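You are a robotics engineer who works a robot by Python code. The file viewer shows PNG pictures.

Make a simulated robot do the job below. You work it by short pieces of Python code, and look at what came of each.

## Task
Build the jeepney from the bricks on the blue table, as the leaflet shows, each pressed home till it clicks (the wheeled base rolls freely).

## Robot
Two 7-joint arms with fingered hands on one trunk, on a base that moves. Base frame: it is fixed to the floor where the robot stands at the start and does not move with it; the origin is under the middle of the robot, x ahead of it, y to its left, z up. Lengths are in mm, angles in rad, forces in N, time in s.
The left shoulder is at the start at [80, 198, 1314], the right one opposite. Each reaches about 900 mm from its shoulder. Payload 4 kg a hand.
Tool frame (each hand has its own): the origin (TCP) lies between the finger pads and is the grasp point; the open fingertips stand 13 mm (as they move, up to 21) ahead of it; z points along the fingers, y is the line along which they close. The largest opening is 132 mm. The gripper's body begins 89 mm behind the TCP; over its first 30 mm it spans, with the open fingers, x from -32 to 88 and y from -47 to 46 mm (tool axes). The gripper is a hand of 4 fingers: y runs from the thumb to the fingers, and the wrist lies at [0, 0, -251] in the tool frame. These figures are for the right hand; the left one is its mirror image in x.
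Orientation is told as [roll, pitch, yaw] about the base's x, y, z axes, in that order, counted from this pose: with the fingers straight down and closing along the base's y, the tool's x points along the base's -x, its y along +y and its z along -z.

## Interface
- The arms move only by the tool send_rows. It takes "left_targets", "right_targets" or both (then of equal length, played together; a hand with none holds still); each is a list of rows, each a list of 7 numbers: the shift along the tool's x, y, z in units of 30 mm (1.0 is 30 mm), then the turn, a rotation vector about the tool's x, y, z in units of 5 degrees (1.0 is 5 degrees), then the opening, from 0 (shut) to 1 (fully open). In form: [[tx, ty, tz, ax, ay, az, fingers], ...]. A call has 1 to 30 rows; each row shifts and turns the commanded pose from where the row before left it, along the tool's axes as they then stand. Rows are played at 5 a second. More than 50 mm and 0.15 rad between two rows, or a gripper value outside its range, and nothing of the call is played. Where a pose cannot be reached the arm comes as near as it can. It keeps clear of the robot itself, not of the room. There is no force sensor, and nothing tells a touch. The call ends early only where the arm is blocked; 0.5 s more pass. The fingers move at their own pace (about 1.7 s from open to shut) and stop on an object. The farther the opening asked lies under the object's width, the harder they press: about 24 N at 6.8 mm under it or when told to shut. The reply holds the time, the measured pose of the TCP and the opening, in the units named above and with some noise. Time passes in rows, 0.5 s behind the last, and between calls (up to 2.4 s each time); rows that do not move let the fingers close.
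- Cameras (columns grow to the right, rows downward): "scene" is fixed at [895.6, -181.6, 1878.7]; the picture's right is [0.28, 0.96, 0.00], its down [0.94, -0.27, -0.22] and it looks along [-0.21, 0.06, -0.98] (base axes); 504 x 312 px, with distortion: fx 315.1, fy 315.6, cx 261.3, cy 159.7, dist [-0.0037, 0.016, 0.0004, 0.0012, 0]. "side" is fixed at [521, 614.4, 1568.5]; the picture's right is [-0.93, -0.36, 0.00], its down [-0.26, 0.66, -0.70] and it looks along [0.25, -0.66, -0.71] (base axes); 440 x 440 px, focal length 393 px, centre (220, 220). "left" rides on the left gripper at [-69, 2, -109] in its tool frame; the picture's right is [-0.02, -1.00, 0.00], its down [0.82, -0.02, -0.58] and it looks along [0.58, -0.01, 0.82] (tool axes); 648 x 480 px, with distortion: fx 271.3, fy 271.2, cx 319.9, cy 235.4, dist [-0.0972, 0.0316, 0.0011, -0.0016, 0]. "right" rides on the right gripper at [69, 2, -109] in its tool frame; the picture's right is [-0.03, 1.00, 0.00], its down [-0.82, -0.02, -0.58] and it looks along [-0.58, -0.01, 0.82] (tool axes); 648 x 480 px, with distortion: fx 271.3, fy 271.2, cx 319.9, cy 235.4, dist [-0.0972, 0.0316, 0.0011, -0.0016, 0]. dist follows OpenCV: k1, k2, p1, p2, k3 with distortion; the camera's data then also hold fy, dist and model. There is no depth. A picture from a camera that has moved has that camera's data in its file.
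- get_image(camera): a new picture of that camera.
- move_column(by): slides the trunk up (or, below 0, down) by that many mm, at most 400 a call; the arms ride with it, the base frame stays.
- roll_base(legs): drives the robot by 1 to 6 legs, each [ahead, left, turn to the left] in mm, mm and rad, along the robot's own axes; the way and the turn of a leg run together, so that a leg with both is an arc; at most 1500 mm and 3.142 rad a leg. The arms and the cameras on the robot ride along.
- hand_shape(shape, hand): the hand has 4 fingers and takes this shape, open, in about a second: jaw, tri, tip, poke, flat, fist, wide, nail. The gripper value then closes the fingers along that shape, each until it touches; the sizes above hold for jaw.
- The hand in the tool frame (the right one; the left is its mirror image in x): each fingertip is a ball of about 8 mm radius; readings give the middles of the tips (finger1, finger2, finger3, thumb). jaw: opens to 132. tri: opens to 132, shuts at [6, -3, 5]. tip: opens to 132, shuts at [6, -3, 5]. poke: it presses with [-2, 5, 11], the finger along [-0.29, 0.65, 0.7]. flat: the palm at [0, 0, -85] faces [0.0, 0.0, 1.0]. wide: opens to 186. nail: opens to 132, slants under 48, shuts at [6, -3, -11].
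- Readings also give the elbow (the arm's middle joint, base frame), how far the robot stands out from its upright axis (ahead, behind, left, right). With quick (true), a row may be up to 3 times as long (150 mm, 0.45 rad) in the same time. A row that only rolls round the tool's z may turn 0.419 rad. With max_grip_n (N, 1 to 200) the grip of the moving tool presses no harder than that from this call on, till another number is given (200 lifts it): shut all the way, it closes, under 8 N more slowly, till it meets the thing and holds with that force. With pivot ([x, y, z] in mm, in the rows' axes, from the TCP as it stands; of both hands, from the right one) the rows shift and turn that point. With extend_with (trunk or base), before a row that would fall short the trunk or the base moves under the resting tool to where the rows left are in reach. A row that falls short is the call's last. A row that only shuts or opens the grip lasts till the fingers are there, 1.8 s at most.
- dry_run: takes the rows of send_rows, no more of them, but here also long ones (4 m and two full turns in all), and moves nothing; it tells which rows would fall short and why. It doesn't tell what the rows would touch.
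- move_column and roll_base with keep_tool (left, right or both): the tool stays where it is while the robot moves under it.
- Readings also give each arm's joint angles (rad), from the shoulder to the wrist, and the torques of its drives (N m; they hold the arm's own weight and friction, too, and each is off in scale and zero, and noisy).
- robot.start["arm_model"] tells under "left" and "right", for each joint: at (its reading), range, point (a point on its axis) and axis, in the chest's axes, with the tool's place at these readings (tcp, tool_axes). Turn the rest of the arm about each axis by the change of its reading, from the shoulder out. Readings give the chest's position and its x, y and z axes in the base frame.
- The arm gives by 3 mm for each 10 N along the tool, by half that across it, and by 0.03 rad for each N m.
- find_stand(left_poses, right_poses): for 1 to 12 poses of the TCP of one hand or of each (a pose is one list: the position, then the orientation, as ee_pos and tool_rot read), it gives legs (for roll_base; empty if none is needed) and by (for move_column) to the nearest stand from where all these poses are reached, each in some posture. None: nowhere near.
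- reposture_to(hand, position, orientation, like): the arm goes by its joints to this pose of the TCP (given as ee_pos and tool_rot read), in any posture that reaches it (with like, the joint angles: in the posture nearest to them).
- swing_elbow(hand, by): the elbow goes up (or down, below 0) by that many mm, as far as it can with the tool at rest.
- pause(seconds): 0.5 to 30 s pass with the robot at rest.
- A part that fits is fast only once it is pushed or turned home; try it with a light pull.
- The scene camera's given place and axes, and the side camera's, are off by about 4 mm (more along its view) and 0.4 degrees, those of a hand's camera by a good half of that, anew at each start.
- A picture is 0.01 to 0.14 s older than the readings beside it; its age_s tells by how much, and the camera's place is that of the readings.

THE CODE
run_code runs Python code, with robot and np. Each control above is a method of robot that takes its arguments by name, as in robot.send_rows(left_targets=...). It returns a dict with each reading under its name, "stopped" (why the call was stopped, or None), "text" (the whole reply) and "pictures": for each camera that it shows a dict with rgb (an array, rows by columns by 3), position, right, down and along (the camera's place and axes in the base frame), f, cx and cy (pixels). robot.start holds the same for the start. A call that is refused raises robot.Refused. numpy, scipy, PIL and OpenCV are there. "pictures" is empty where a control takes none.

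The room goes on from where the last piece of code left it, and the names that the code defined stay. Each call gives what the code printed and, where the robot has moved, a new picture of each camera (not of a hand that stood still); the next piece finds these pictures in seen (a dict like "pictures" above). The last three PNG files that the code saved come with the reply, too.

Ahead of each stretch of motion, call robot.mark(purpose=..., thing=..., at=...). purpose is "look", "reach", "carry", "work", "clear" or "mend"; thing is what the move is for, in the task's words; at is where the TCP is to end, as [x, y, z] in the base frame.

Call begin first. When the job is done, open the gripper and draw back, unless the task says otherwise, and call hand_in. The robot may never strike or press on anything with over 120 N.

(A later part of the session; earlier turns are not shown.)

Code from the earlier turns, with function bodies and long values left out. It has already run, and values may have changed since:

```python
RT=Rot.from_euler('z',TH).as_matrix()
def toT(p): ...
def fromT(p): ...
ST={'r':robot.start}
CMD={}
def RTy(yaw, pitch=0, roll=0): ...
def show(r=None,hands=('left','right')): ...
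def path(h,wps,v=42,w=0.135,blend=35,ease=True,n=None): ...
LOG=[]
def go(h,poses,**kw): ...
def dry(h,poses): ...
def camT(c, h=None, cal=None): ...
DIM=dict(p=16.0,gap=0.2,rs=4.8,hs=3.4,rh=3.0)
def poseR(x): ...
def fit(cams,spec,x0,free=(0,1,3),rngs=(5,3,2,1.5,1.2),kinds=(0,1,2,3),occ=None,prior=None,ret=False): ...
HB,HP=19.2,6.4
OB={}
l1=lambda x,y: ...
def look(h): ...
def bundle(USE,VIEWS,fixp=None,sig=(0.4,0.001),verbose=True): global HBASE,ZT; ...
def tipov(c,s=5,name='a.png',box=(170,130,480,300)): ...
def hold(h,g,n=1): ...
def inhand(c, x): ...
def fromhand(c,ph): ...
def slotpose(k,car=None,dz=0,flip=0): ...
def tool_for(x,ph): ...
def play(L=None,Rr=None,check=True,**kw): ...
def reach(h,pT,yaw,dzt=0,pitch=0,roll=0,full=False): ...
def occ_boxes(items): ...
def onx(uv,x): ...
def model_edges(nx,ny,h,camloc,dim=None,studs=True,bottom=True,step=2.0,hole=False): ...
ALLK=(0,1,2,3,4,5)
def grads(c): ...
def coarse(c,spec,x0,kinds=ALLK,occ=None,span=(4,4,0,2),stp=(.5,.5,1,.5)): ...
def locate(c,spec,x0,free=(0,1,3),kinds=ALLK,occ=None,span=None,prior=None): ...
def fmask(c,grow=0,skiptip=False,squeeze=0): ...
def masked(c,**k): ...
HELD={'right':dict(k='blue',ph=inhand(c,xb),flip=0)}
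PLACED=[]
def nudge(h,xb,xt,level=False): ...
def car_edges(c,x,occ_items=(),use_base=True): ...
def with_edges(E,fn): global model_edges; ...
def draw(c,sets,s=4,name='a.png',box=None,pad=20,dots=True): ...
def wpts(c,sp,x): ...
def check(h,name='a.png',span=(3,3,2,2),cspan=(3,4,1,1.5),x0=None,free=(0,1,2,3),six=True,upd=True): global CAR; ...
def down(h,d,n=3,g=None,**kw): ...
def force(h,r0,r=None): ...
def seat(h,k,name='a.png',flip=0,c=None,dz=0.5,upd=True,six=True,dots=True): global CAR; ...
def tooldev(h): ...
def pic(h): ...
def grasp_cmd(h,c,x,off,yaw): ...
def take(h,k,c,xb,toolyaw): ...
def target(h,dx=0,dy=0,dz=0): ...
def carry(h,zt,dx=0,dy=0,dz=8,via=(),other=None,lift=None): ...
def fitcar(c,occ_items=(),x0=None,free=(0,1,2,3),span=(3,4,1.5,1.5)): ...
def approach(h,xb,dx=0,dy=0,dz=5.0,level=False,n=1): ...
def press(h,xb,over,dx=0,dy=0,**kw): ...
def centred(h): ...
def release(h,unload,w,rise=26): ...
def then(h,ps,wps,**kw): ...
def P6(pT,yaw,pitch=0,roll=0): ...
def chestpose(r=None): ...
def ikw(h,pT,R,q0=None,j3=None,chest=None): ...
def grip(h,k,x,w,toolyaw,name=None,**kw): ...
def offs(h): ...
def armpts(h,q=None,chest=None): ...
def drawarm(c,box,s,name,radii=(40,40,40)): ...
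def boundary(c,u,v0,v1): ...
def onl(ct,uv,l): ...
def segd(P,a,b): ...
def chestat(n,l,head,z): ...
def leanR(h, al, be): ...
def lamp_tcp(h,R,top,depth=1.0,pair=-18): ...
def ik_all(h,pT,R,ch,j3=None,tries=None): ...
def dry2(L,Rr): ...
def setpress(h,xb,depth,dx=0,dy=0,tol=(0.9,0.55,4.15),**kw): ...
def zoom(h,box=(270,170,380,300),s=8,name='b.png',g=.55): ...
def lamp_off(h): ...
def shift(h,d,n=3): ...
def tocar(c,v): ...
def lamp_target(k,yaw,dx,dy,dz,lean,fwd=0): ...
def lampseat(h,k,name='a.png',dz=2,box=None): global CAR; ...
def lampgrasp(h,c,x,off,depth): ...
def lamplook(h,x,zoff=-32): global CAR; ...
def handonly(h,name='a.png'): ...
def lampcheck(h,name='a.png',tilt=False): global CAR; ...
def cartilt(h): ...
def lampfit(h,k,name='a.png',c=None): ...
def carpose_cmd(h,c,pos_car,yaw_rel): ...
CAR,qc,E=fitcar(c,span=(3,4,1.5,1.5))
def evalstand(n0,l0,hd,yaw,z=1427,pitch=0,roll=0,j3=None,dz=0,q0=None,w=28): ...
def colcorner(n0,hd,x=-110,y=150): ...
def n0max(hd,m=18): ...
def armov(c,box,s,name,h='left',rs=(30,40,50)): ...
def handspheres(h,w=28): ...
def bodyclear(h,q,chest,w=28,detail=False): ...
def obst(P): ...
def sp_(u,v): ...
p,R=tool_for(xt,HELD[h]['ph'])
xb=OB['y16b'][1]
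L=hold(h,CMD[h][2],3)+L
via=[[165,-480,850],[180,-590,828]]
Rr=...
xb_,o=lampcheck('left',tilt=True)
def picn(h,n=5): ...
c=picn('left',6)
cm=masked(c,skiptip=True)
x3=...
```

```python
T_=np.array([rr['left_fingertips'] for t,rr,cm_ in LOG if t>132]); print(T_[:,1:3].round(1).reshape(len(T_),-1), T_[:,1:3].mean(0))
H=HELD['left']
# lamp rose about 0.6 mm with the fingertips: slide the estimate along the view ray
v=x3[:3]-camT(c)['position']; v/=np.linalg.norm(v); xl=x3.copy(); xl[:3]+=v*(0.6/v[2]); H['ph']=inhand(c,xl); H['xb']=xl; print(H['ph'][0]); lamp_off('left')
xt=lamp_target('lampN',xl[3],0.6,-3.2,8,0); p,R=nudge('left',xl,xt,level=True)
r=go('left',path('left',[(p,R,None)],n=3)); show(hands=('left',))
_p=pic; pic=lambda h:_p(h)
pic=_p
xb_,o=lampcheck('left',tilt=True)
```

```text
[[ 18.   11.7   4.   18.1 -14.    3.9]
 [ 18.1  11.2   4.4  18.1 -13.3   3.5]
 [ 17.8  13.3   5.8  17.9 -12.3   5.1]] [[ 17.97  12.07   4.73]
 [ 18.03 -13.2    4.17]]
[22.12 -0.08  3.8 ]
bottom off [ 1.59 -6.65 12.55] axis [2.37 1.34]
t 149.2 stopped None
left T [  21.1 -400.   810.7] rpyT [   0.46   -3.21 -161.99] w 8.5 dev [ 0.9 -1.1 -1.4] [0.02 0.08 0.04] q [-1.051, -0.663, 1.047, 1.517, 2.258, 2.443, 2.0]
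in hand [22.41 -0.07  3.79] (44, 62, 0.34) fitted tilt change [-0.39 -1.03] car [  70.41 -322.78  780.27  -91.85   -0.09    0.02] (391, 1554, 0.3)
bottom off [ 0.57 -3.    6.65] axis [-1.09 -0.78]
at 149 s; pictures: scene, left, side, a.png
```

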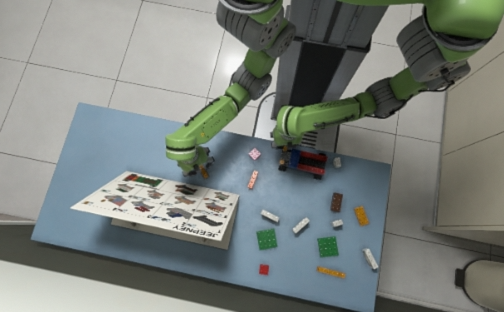

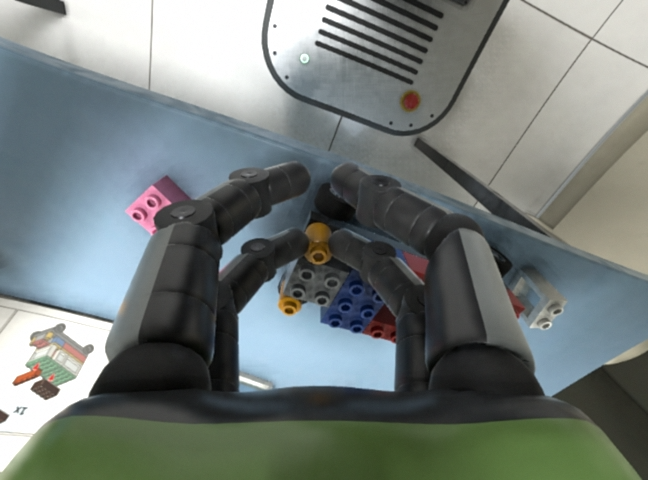

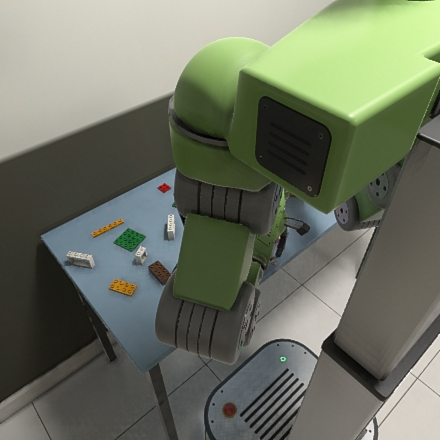

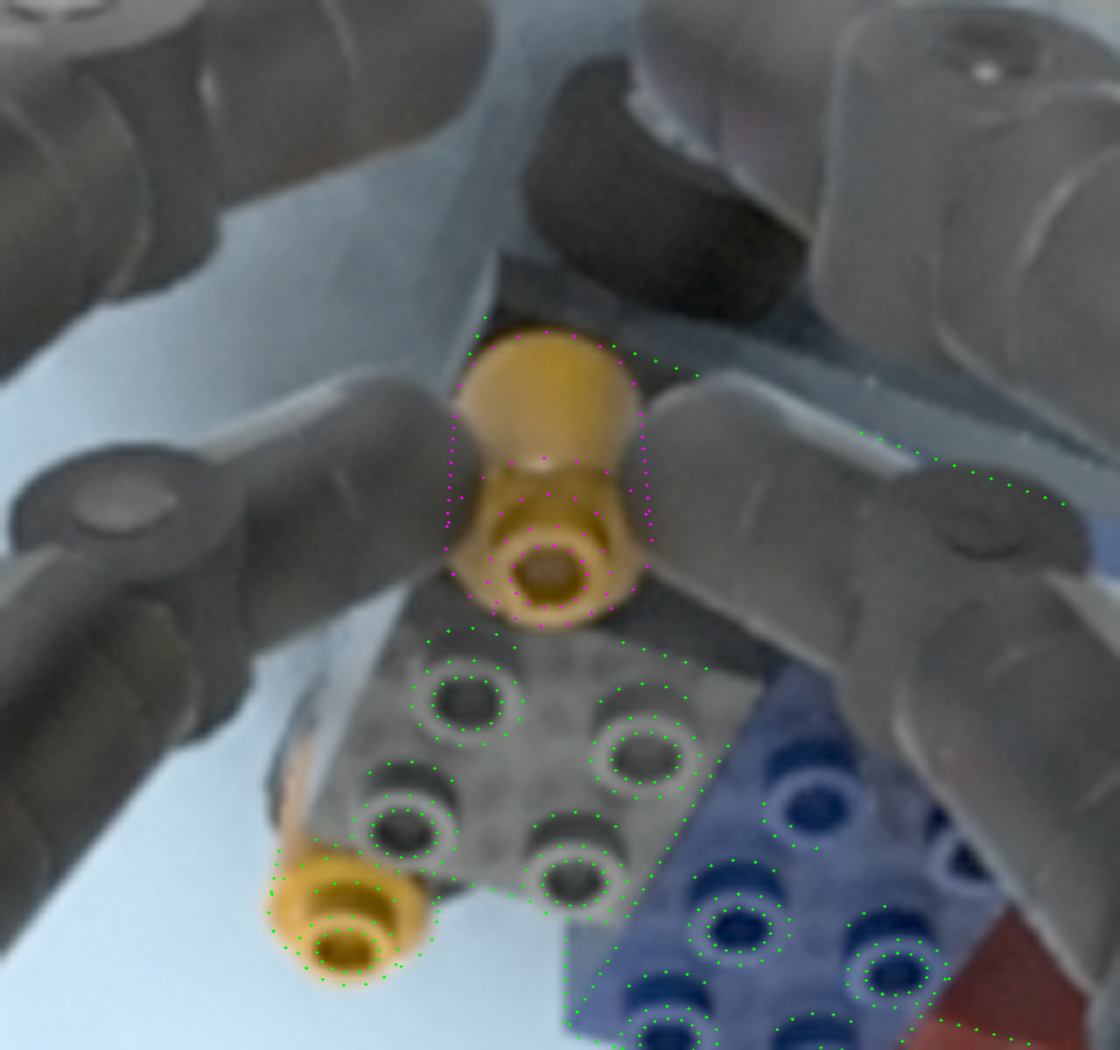

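```python
r0=ST['r']; r=shift('left',[-0.5,2.8,-1.0]); show(hands=('left',)); xb_,o=lampcheck('left',tilt=True)
```

```text
t 150.0 stopped None
left T [  22.9 -399.3  809.8] rpyT [   0.52   -3.21 -161.99] w 8.5 dev [-0.1 -0.8 -1.3] [-0.03  0.07  0.04] q [-1.042, -0.656, 1.042, 1.511, 2.264, 2.438, 1.997]
in hand [22.42 -0.01  3.79] (42, 62, 0.25) fitted tilt change [-0.63  0.15] car [  70.13 -321.76  780.33  -91.94   -0.09    0.04] (400, 1559, 0.31)
bottom off [ 0.19 -0.77  5.07] axis [-1.    0.43]
at 150 s; pictures: scene, side, a.png
```

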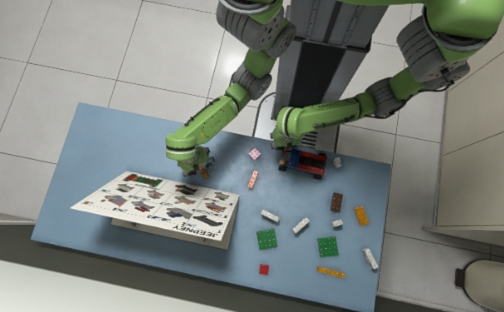

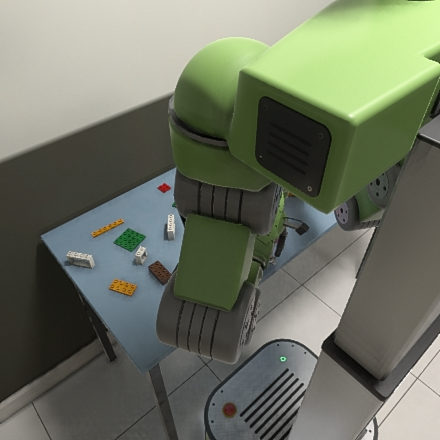

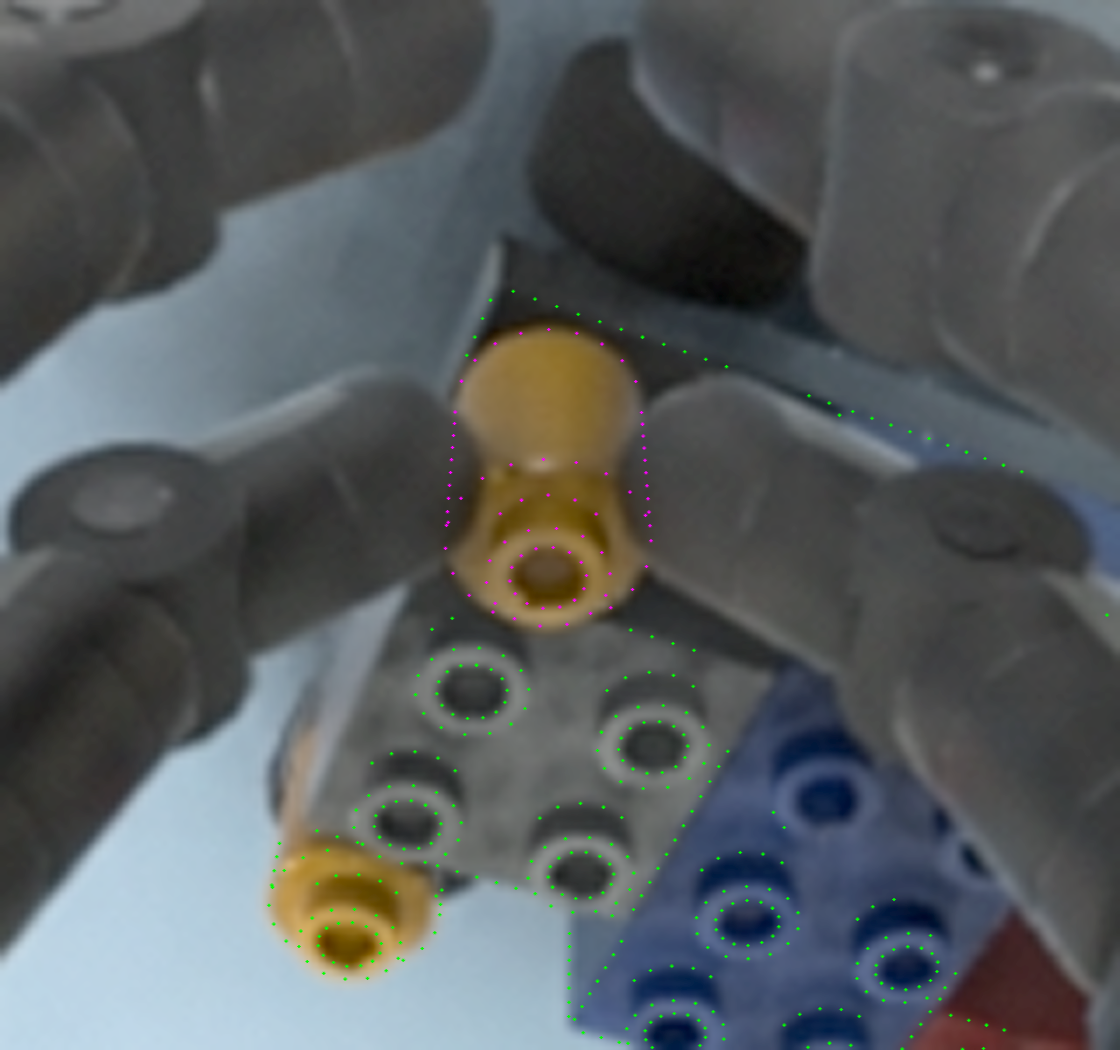

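```python
p,R,g=CMD['left']; M_=RT@poseR(CAR)
robot.mark(purpose='work',thing='yellow round lamp',at=(p+M_@[-.15,.75,-4]).tolist())
r=go('left',[(p+M_@d,R,g) for d in ([-.15,.75,0],[-.15,.75,-.5],[-.15,.75,-1.4],[-.15,.75,-2.2])]); print('F',force('left',r0),r['left_fingertips']); xb_,o=lampcheck('left',tilt=True)
```

```text
F 3.2 [[-17.8, 11.5, 4.7], [17.3, 12.4, 4.6], [17.9, -12.3, 5.1], [-18.6, -12.1, 5.2]]
in hand [22.8   0.02  3.77] (40, 62, 0.27) fitted tilt change [-1.    0.62] car [  70.34 -321.29  780.58  -91.54   -0.07    0.08] (390, 1551, 0.32)
bottom off [ 0.2  -0.66  4.25] axis [-1.34  0.78]
at 151 s; pictures: scene, side, a.png
```

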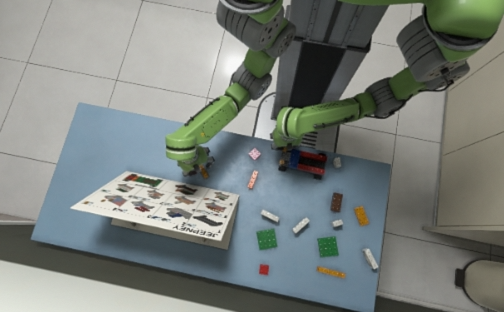

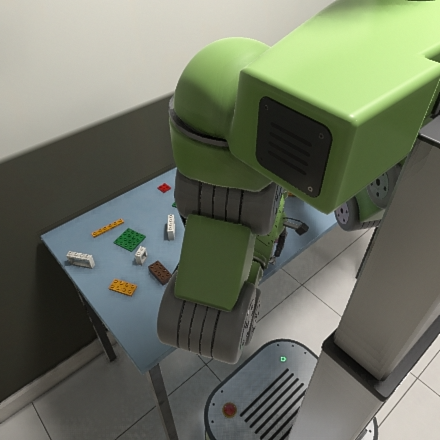

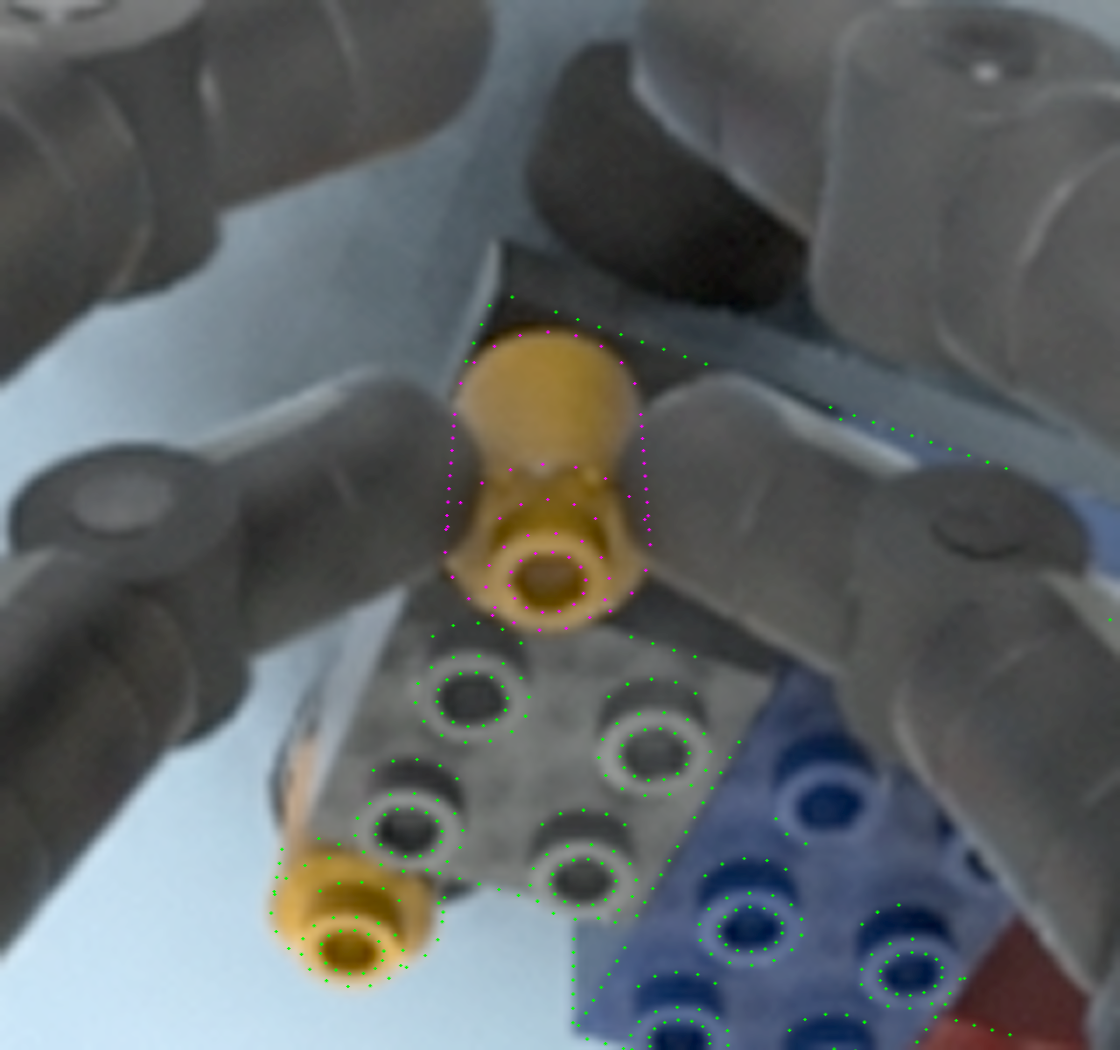

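```python
r=down('left',2.4,n=3); print('F',force('left',r0),r['left_fingertips']); xb_,o=lampcheck('left',tilt=True); lampfit('left','lampN',name='b.png')
```

```text
F 3.3 [[-17.8, 11.5, 4.7], [17.3, 12.4, 4.6], [18.1, -11.6, 5.3], [-18.6, -12.1, 5.2]]
in hand [22.97  0.07  3.76] (43, 62, 0.19) fitted tilt change [-0.6   0.15] car [  71.91 -321.26  780.98  -91.34   -0.05    0.12] (392, 1546, 0.3)
bottom off [-0.13 -0.12  2.02] axis [-0.97  0.22]
(44, 62, 0.21) bottom [-0.41  0.91 -0.04] axis [-1.7   1.17] in hand [24.51  0.    5.74]
(44, 62, 0.2) bottom [-0.25  0.38  1.01] axis [-1.44  0.69] in hand [23.73  0.02  4.73]
(44, 62, 0.21) bottom [-0.11 -0.12  2.  ] axis [-1.16  0.2 ] in hand [22.97  0.02  3.77]
(39, 62, 0.2) bottom [-0.17 -0.46  2.94] axis [ 7.32 -2.12] in hand [20.96  2.28  3.14]
(44, 62, 0.27) bottom [ 0.19 -1.11  3.96] axis [-0.84 -0.67] in hand [21.53  0.01  1.89]
at 152 s; pictures: scene, side, a.png, b.png
```

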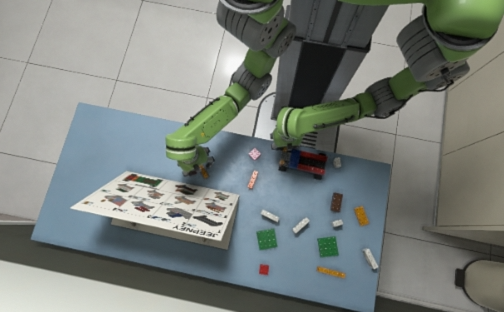

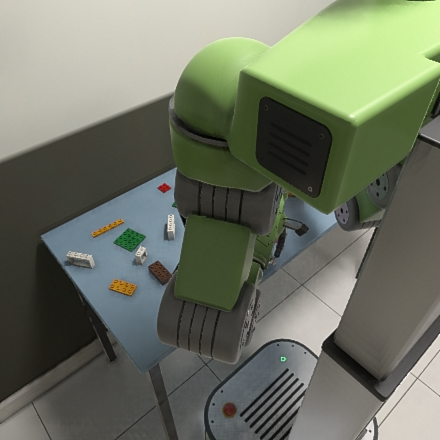

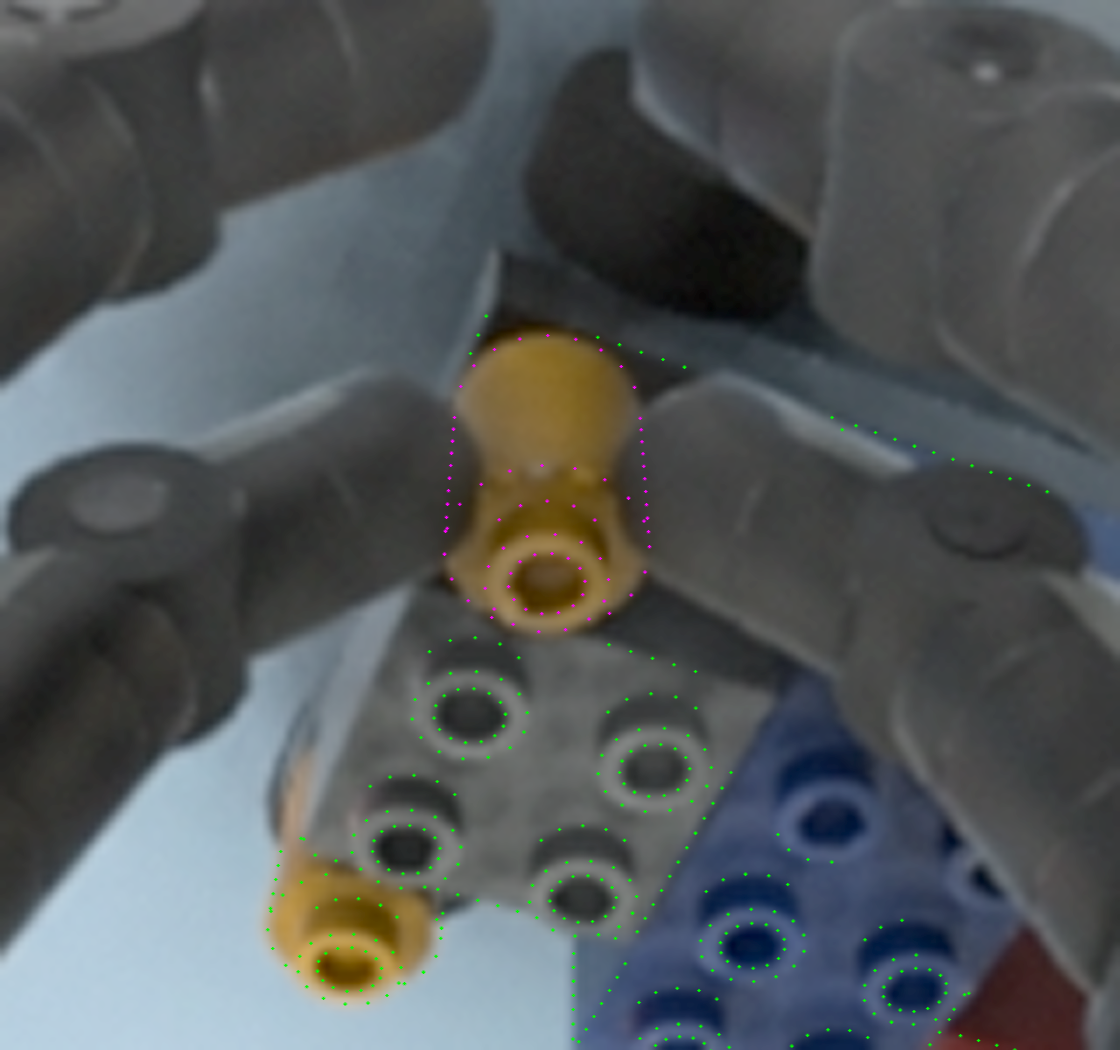

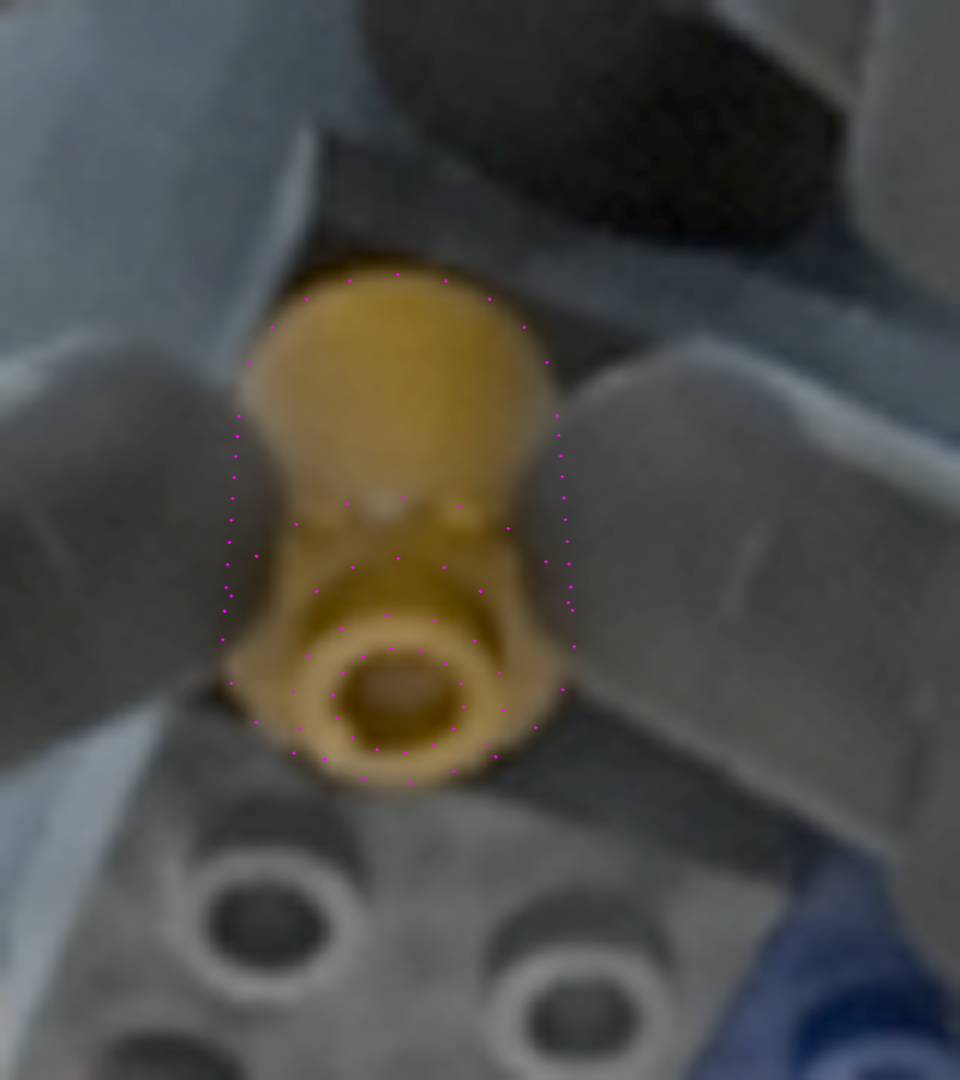

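```python
r=down('left',2.4,n=3); print('F',force('left',r0),r['left_fingertips']); xb_,o=lampcheck('left',tilt=True); lampfit('left','lampN',name='b.png')
```

```text
F 5.0 [[-17.8, 11.5, 4.7], [18.2, 10.8, 4.8], [18.1, -11.6, 5.3], [-18.6, -12.1, 5.2]]
in hand [23.72  0.08  3.72] (42, 62, 0.29) fitted tilt change [ 0.83 -0.75] car [  70.38 -322.07  779.72  -91.48   -0.07    0.01] (394, 1547, 0.32)
bottom off [-0.06  0.24  0.12] axis [ 0.25 -0.88]
(40, 62, 0.21) bottom [-0.07  0.3   0.  ] axis [ 0.19 -0.89] in hand [23.79  0.07  3.83]
(40, 62, 0.24) bottom [ 0.14 -0.21  1.  ] axis [ 0.21 -1.33] in hand [23.04  0.07  2.87]
(41, 62, 0.25) bottom [ 0.32 -0.67  1.91] axis [ 0.23 -1.68] in hand [22.39  0.06  2.  ]
(42, 62, 0.32) bottom [ 0.52 -1.22  2.97] axis [ 0.26 -2.07] in hand [21.63  0.04  0.99]
(40, 62, 0.24) bottom [ 0.25 -1.62  3.98] axis [ 1.44 -2.63] in hand [20.97 -0.03  0.03]
at 153 s; pictures: scene, side, a.png, b.png
```

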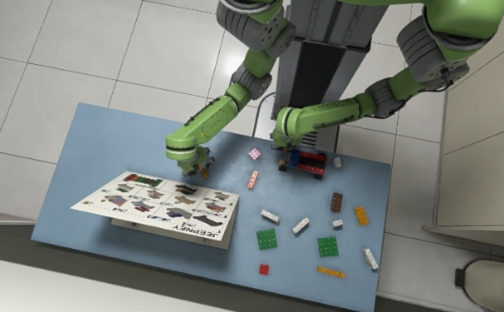

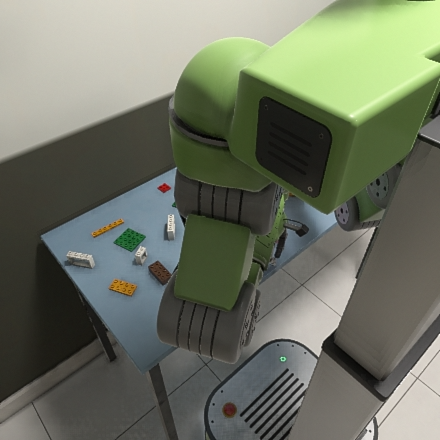

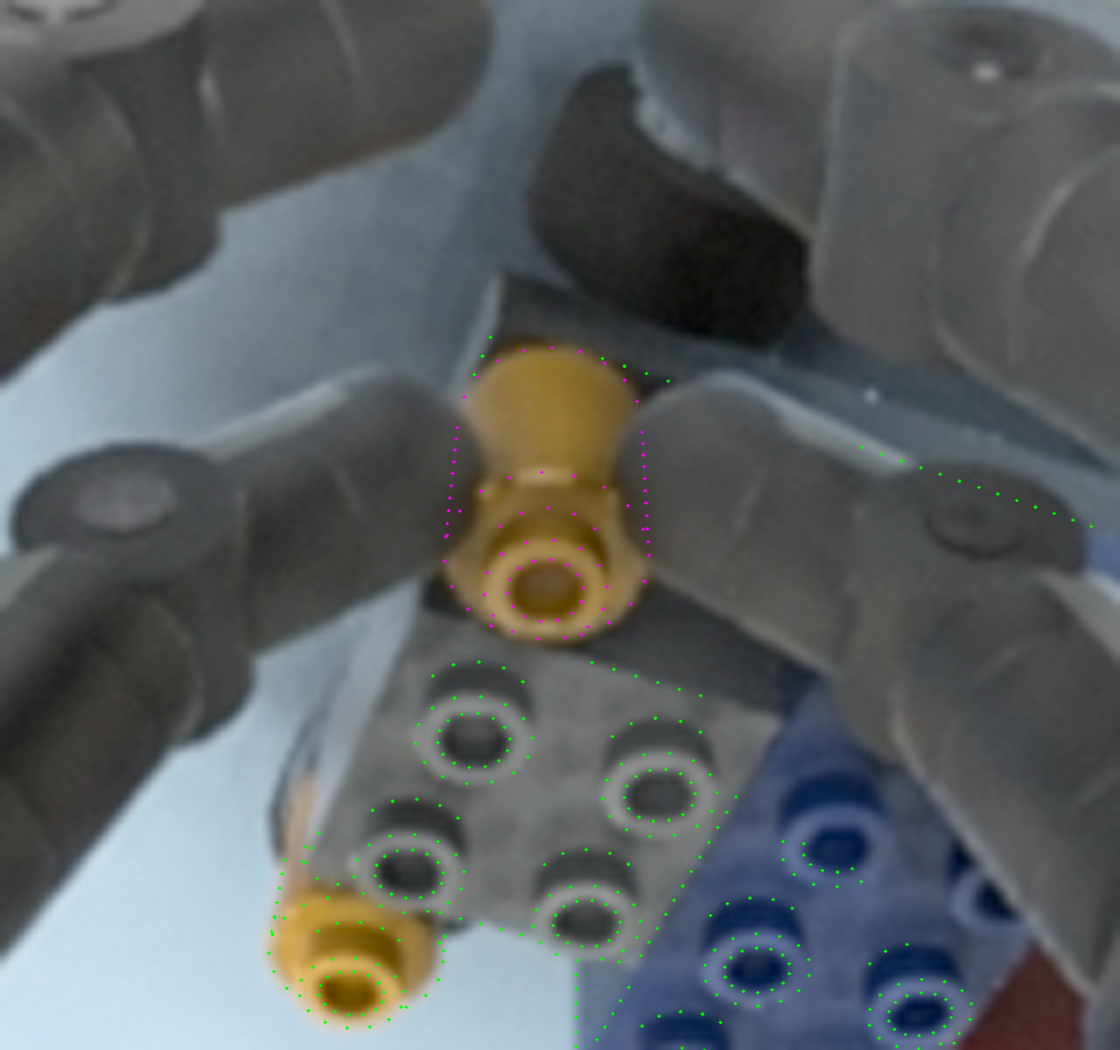

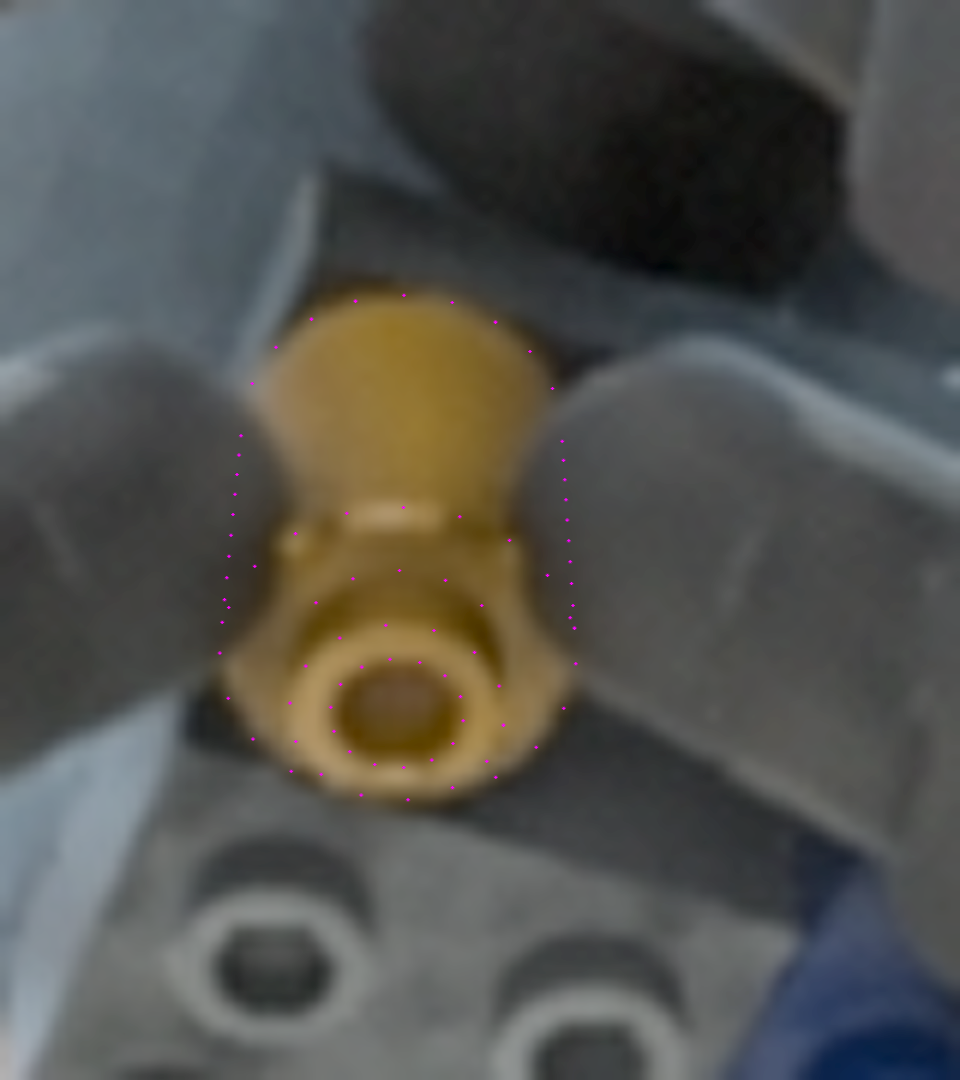

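```python
h='left'; p,R,g=CMD[h]
robot.mark(purpose='clear',thing='yellow round lamp',at=(p+[0,0,19]).tolist())
r=go(h,[(p+[0,0,1],R,12.5/132),(p+[0,0,1.5],R,16/132),(p+[0,0,3],R,20/132),(p+[0,0,8],R,20/132),(p+[0,0,16],R,20/132),(p+[0,0,20],R,20/132)]); PLACED.append('lampN')
c,x3=lampseat(h,'lampN',dz=0.5); show(hands=('left',))
```

```text
car [  72.72 -321.03  780.78  -90.04   -0.01   -0.03] (413, 1594, 0.26) up if centred 0.02 (71, 81, 0.25) top off [-0.16 -0.08  0.02] axis [ 0.15 -0.34] (71, 81, 0.26)
t 155.0 stopped None
left T [  23.8 -398.8  823.1] rpyT [   0.63   -3.09 -161.93] w 19.2 dev [-0.  -0.4 -1. ] [-0.1  -0.08  0.11] q [-1.042, -0.674, 1.091, 1.508, 2.222, 2.496, 1.957]
at 155 s; pictures: scene, left, side, a.png
```

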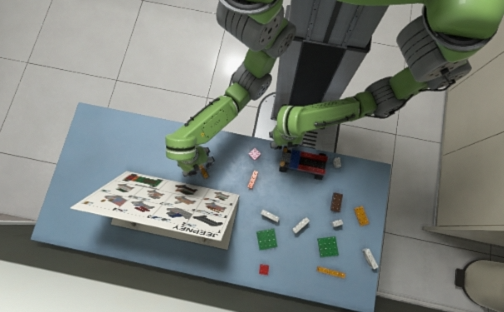

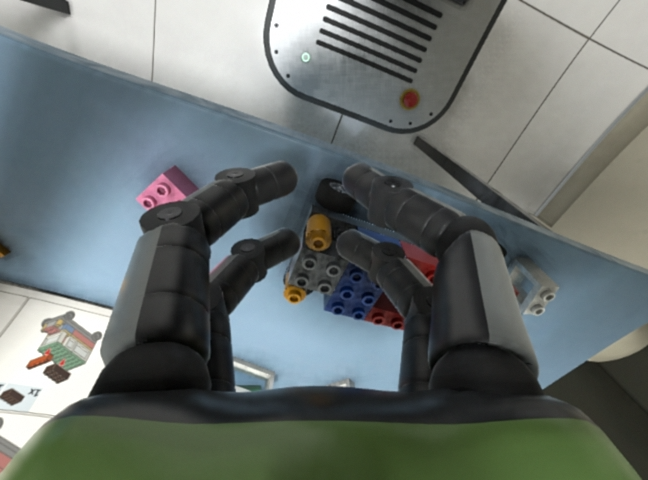

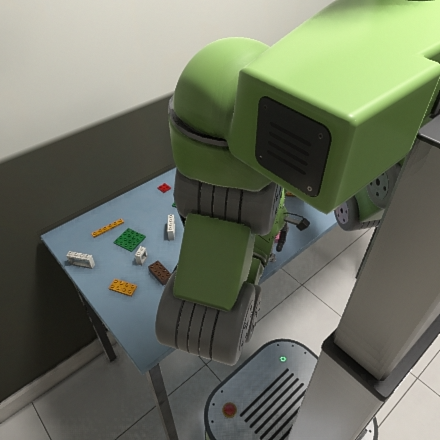

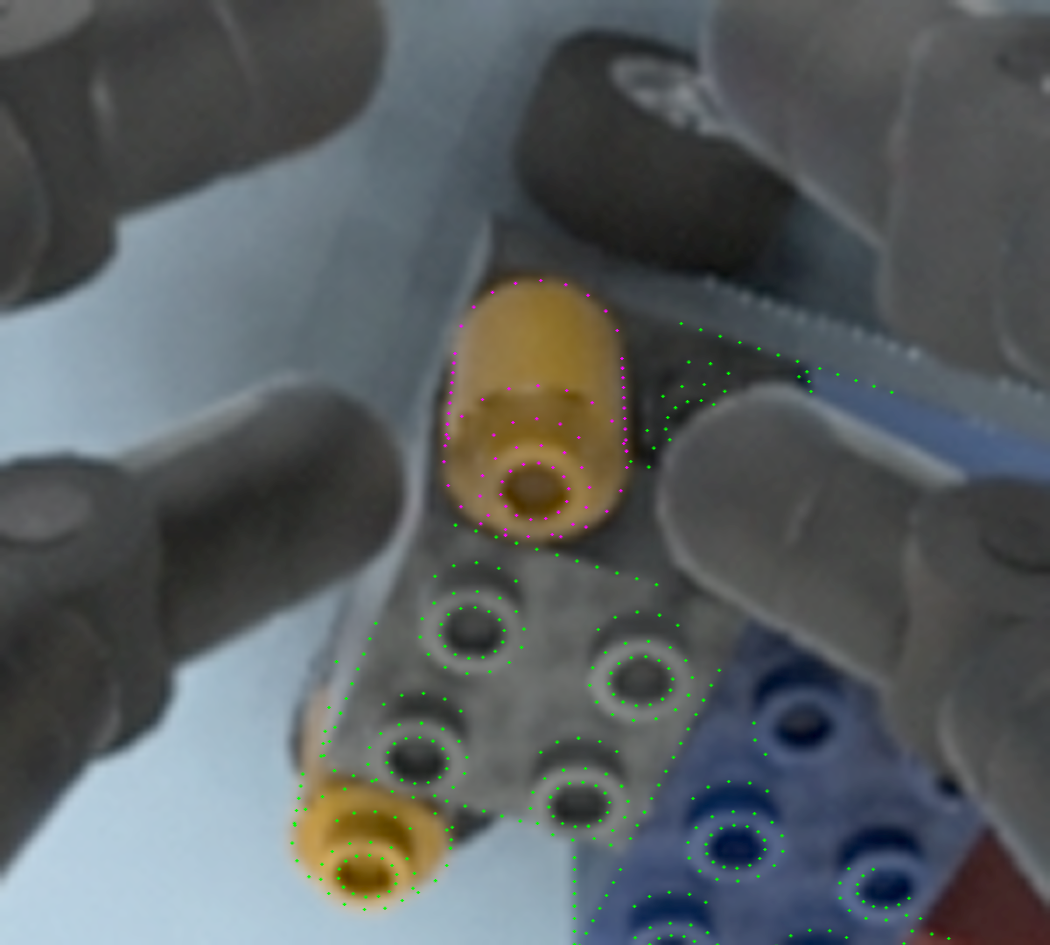

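```python
p,R=carpose_cmd(h,c,[64,-8,36],296.6); r0=ST['r']
robot.mark(purpose='work',thing='yellow round lamp',at=p.tolist())
ps=path(h,[(p+[0,0,7],R,0)],n=4); ps=[(a,b,g) for (a,b,_),g in zip(ps,(10/132,0,0,0))]
ps+=[(p+[0,0,z],R,0) for z in (4,1,-2.5,-6,-9)]
r=go(h,ps); print('F',force(h,r0),r['left_fingertips']); show(hands=('left',))
```

```text
F 27.8 [[-17.9, 6.6, 5.5], [17.8, 5.5, 4.8], [17.7, -5.8, 5.0], [-18.3, -3.5, 5.0]]
t 157.0 stopped None
left T [  65.1 -386.7  818.4] rpyT [   0.57    0.29 -153.45] w 0.0 dev [ 0.1 -4.2 10.3] [-0.53 -0.54  0.03] q [-0.949, -0.62, 1.051, 1.491, 2.18, 2.466, 2.011]
at 157 s; pictures: scene, left, side
```

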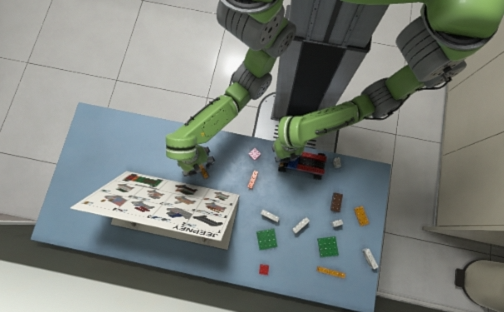

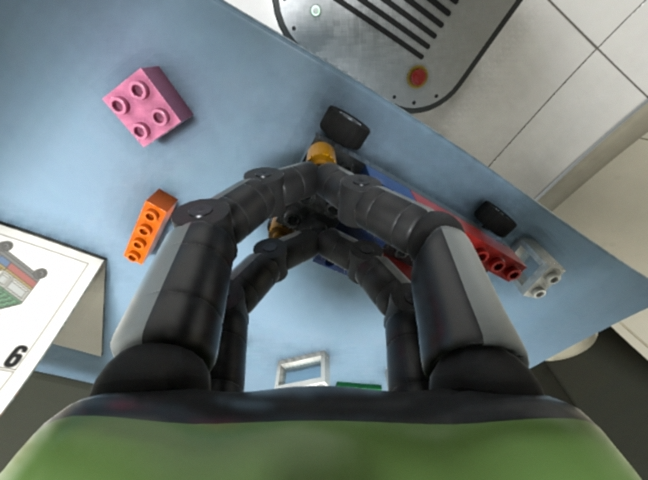

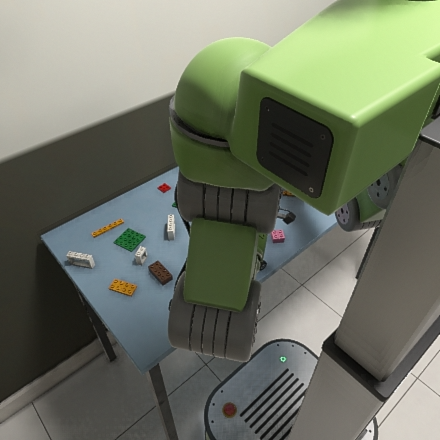

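```python
cR=picn('right',3); cRm=masked(cR)
sp=(6,1,6.4); x16,q=locate(cRm,sp,OB['y16b'][1],free=(0,1,2,3),span=(4,4,2,2)); print(x16,q,inhand(cR,x16)[0])
x16b,q=locate(cRm,sp,np.r_[x16[:2],755.2,x16[3:]],free=(0,1,3)); print(x16b,q)
draw(cRm,[wpts(cR,sp,x16)],s=5,pad=30)
xy=OB['y24'][1]; p,R,g=CMD['left']
L=[(p+[0,0,6],R,0),(p+[0,0,14],R,0)]
L=then('left',L,[(p+[0,0,36],None,6/132),(fromT([150,-250,850]),None,30/132),(fromT([xy[0],xy[1],835]),RTy(xy[3]+180),50/132),(fromT([xy[0],xy[1],788]),None,None)],v=42,blend=40)
print(len(L),dry('left',L))
```

```text
[ 158.61 -677.41  755.55   39.84    0.      0.  ] (312, 316, 0.21) [-1.77  0.92 33.73]
[ 158.73 -677.31  755.2    39.84    0.      0.  ] (310, 316, 0.24)
14 every row is in reach
left fingertips at the last pose, as now bent (base frame): [[933.0, 157.0, 782.0], [969.0, 158.0, 782.0], [968.0, 170.0, 782.0], [932.0, 167.0, 782.0]]
at 157 s; pictures: scene, side, a.png
```

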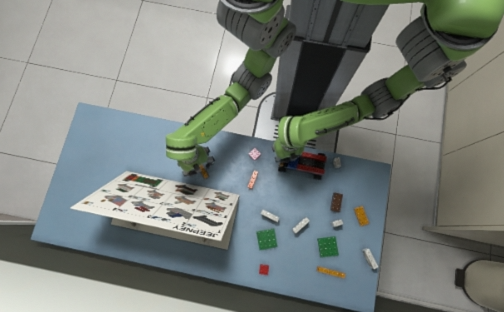

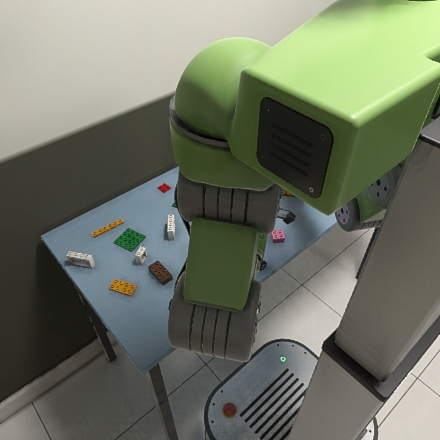

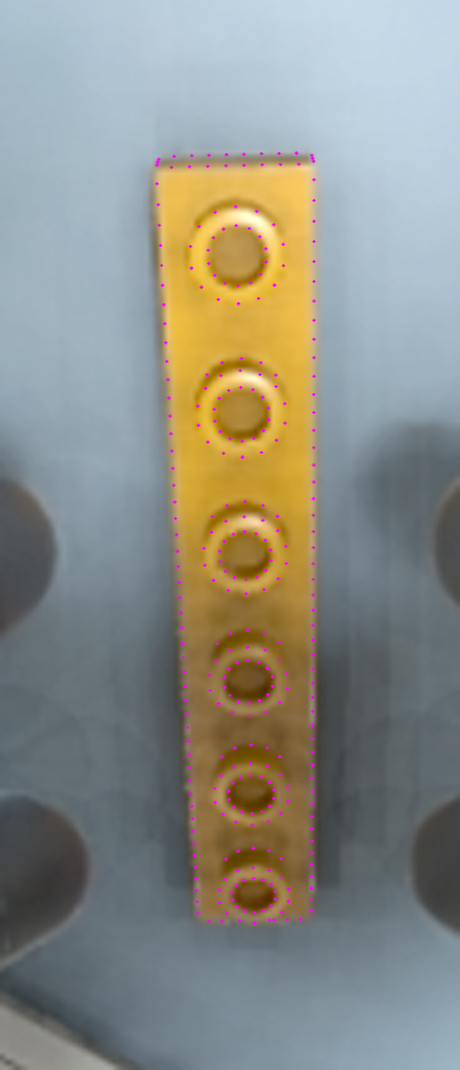

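```python
pr,Rr_=grasp_cmd('right',cR,x16,(0,0.35,6.6),x16[3])
Rr=hold('right',CMD['right'][2],7)+path('right',[(pr+[0,0,10],Rr_,27/132),(pr,Rr_,25/132)],n=6,blend=5)
robot.mark(purpose='reach',thing='yellow 2x4 plate',at=fromT([xy[0],xy[1],762]).tolist())
r=play(L,Rr); show()
cR=pic('right'); x16,q=locate(masked(cR),sp,x16,free=(0,1,2,3),span=(3,3,2,2)); print('right',x16,q,inhand(cR,x16)[0],cR['tips'])
cL=picn('left',3); cLm=masked(cL); xy,q=locate(cLm,(4,2,6.4),xy,free=(0,1,2,3),span=(5,5,2,2)); print('left',xy,q,inhand(cL,xy)[0]); draw(cLm,[wpts(cL,(4,2,6.4),xy)],s=5,pad=30)
```

```text
t 160.4 stopped None
left T [215.6 -83.7 785.4] rpyT [   0.      0.06 -150.57] w 49.4 dev [-0.   0.4 -2.6] [ 0.03 -0.05  0.04] q [0.154, -0.574, 1.145, 1.201, 2.356, 2.215, 1.133]
right T [ 159.6 -678.2  764.6] rpyT [-0.29  0.4  39.94] w 25.6 dev [ 1.3 -0.3  3.7] [-0.18 -0.13  0.22] q [0.492, -0.428, 0.651, 1.628, 2.26, 2.347, -0.48]
right [ 159.17 -677.01  755.11   39.86    0.      0.  ] (304, 315, 0.21) [1.24 0.42 8.91] [[18.0, 20.7, 5.3], [-18.2, 19.4, 5.1], [-18.5, -18.8, 5.3], [19.6, -21.4, 5.3]]
left [215.09 -83.97 755.11  29.31   0.     0.  ] (364, 379, 0.2) [ 1.46 -0.3  30.61]
at 160 s; pictures: scene, right, left, side, a.png
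```

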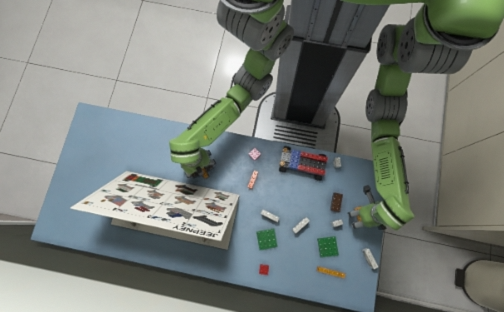

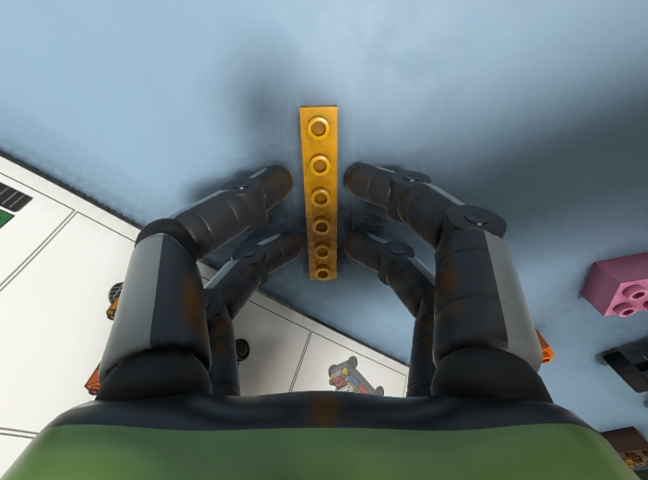

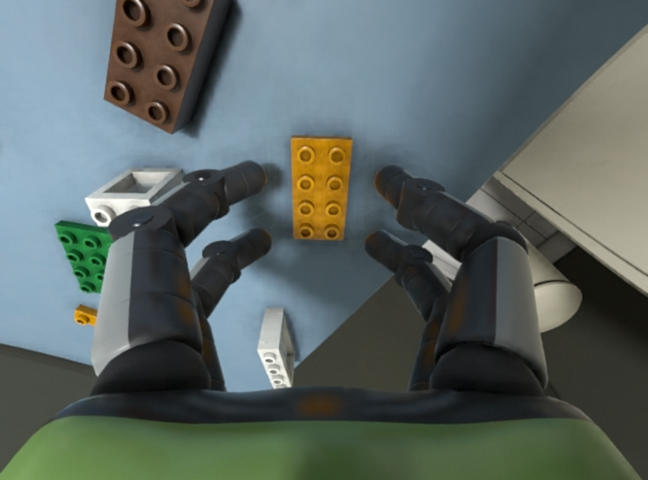

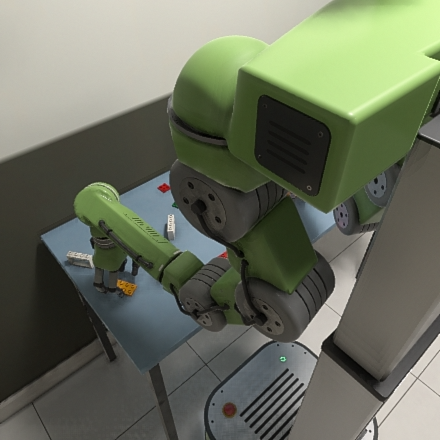

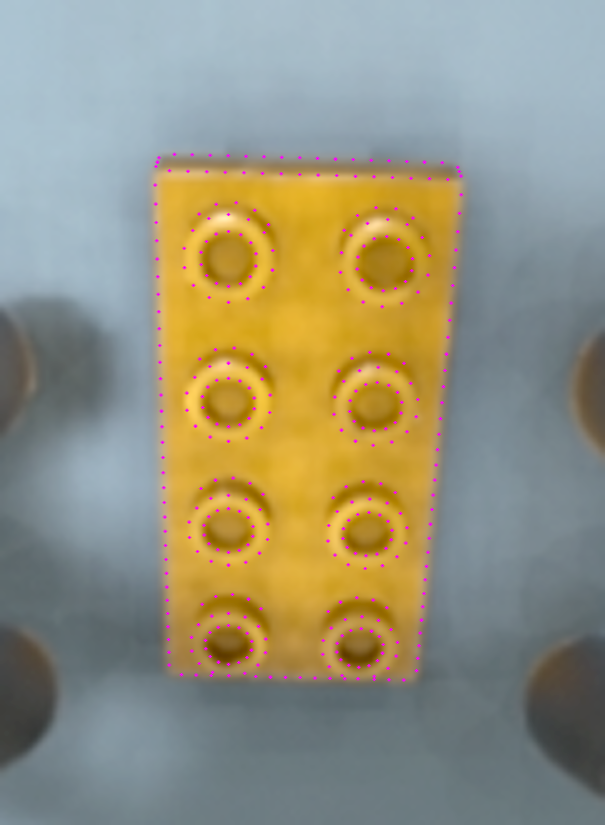

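```python
print(force('right',LOG[-2][1]),LOG[-2][1]['right_joint torques'],r['right_joint torques'],LOG[-2][1]['chest position'],r['chest position'],r['chest axes'])
print([(t,np.round(toT(rr['right_ee_pos'])-toT(cm_['right'][0]),1)) for t,rr,cm_ in LOG[-6:]])
zoom('right',box=(230,140,410,290),s=7,name='a.png',g=.6)
```

```text
7.5 [-0.36, 6.05, 10.43, 6.84, 0.05, 0.15, -0.04] [-0.71, 3.96, 7.32, 4.68, 0.26, 0.21, 0.0] [469.2, 131.1, 1272.6] [470.5, 131.2, 1274.9] [[0.8892, -0.4575, -0.0005], [0.4575, 0.8892, -0.0003], [0.0006, 0.0, 1.0]]
[(151.1, array([ 1. , -0.1, -0.7])), (151.9, array([ 1. ,  0. , -0.7])), (153.0, array([ 1.1, -0. , -0.8])), (155.0, array([ 1.3, -0. , -0.8])), (157.0, array([0.4, 0.1, 0.5])), (160.4, array([ 1.3, -0.3,  3.7]))]
at 160 s; pictures: a.png
```

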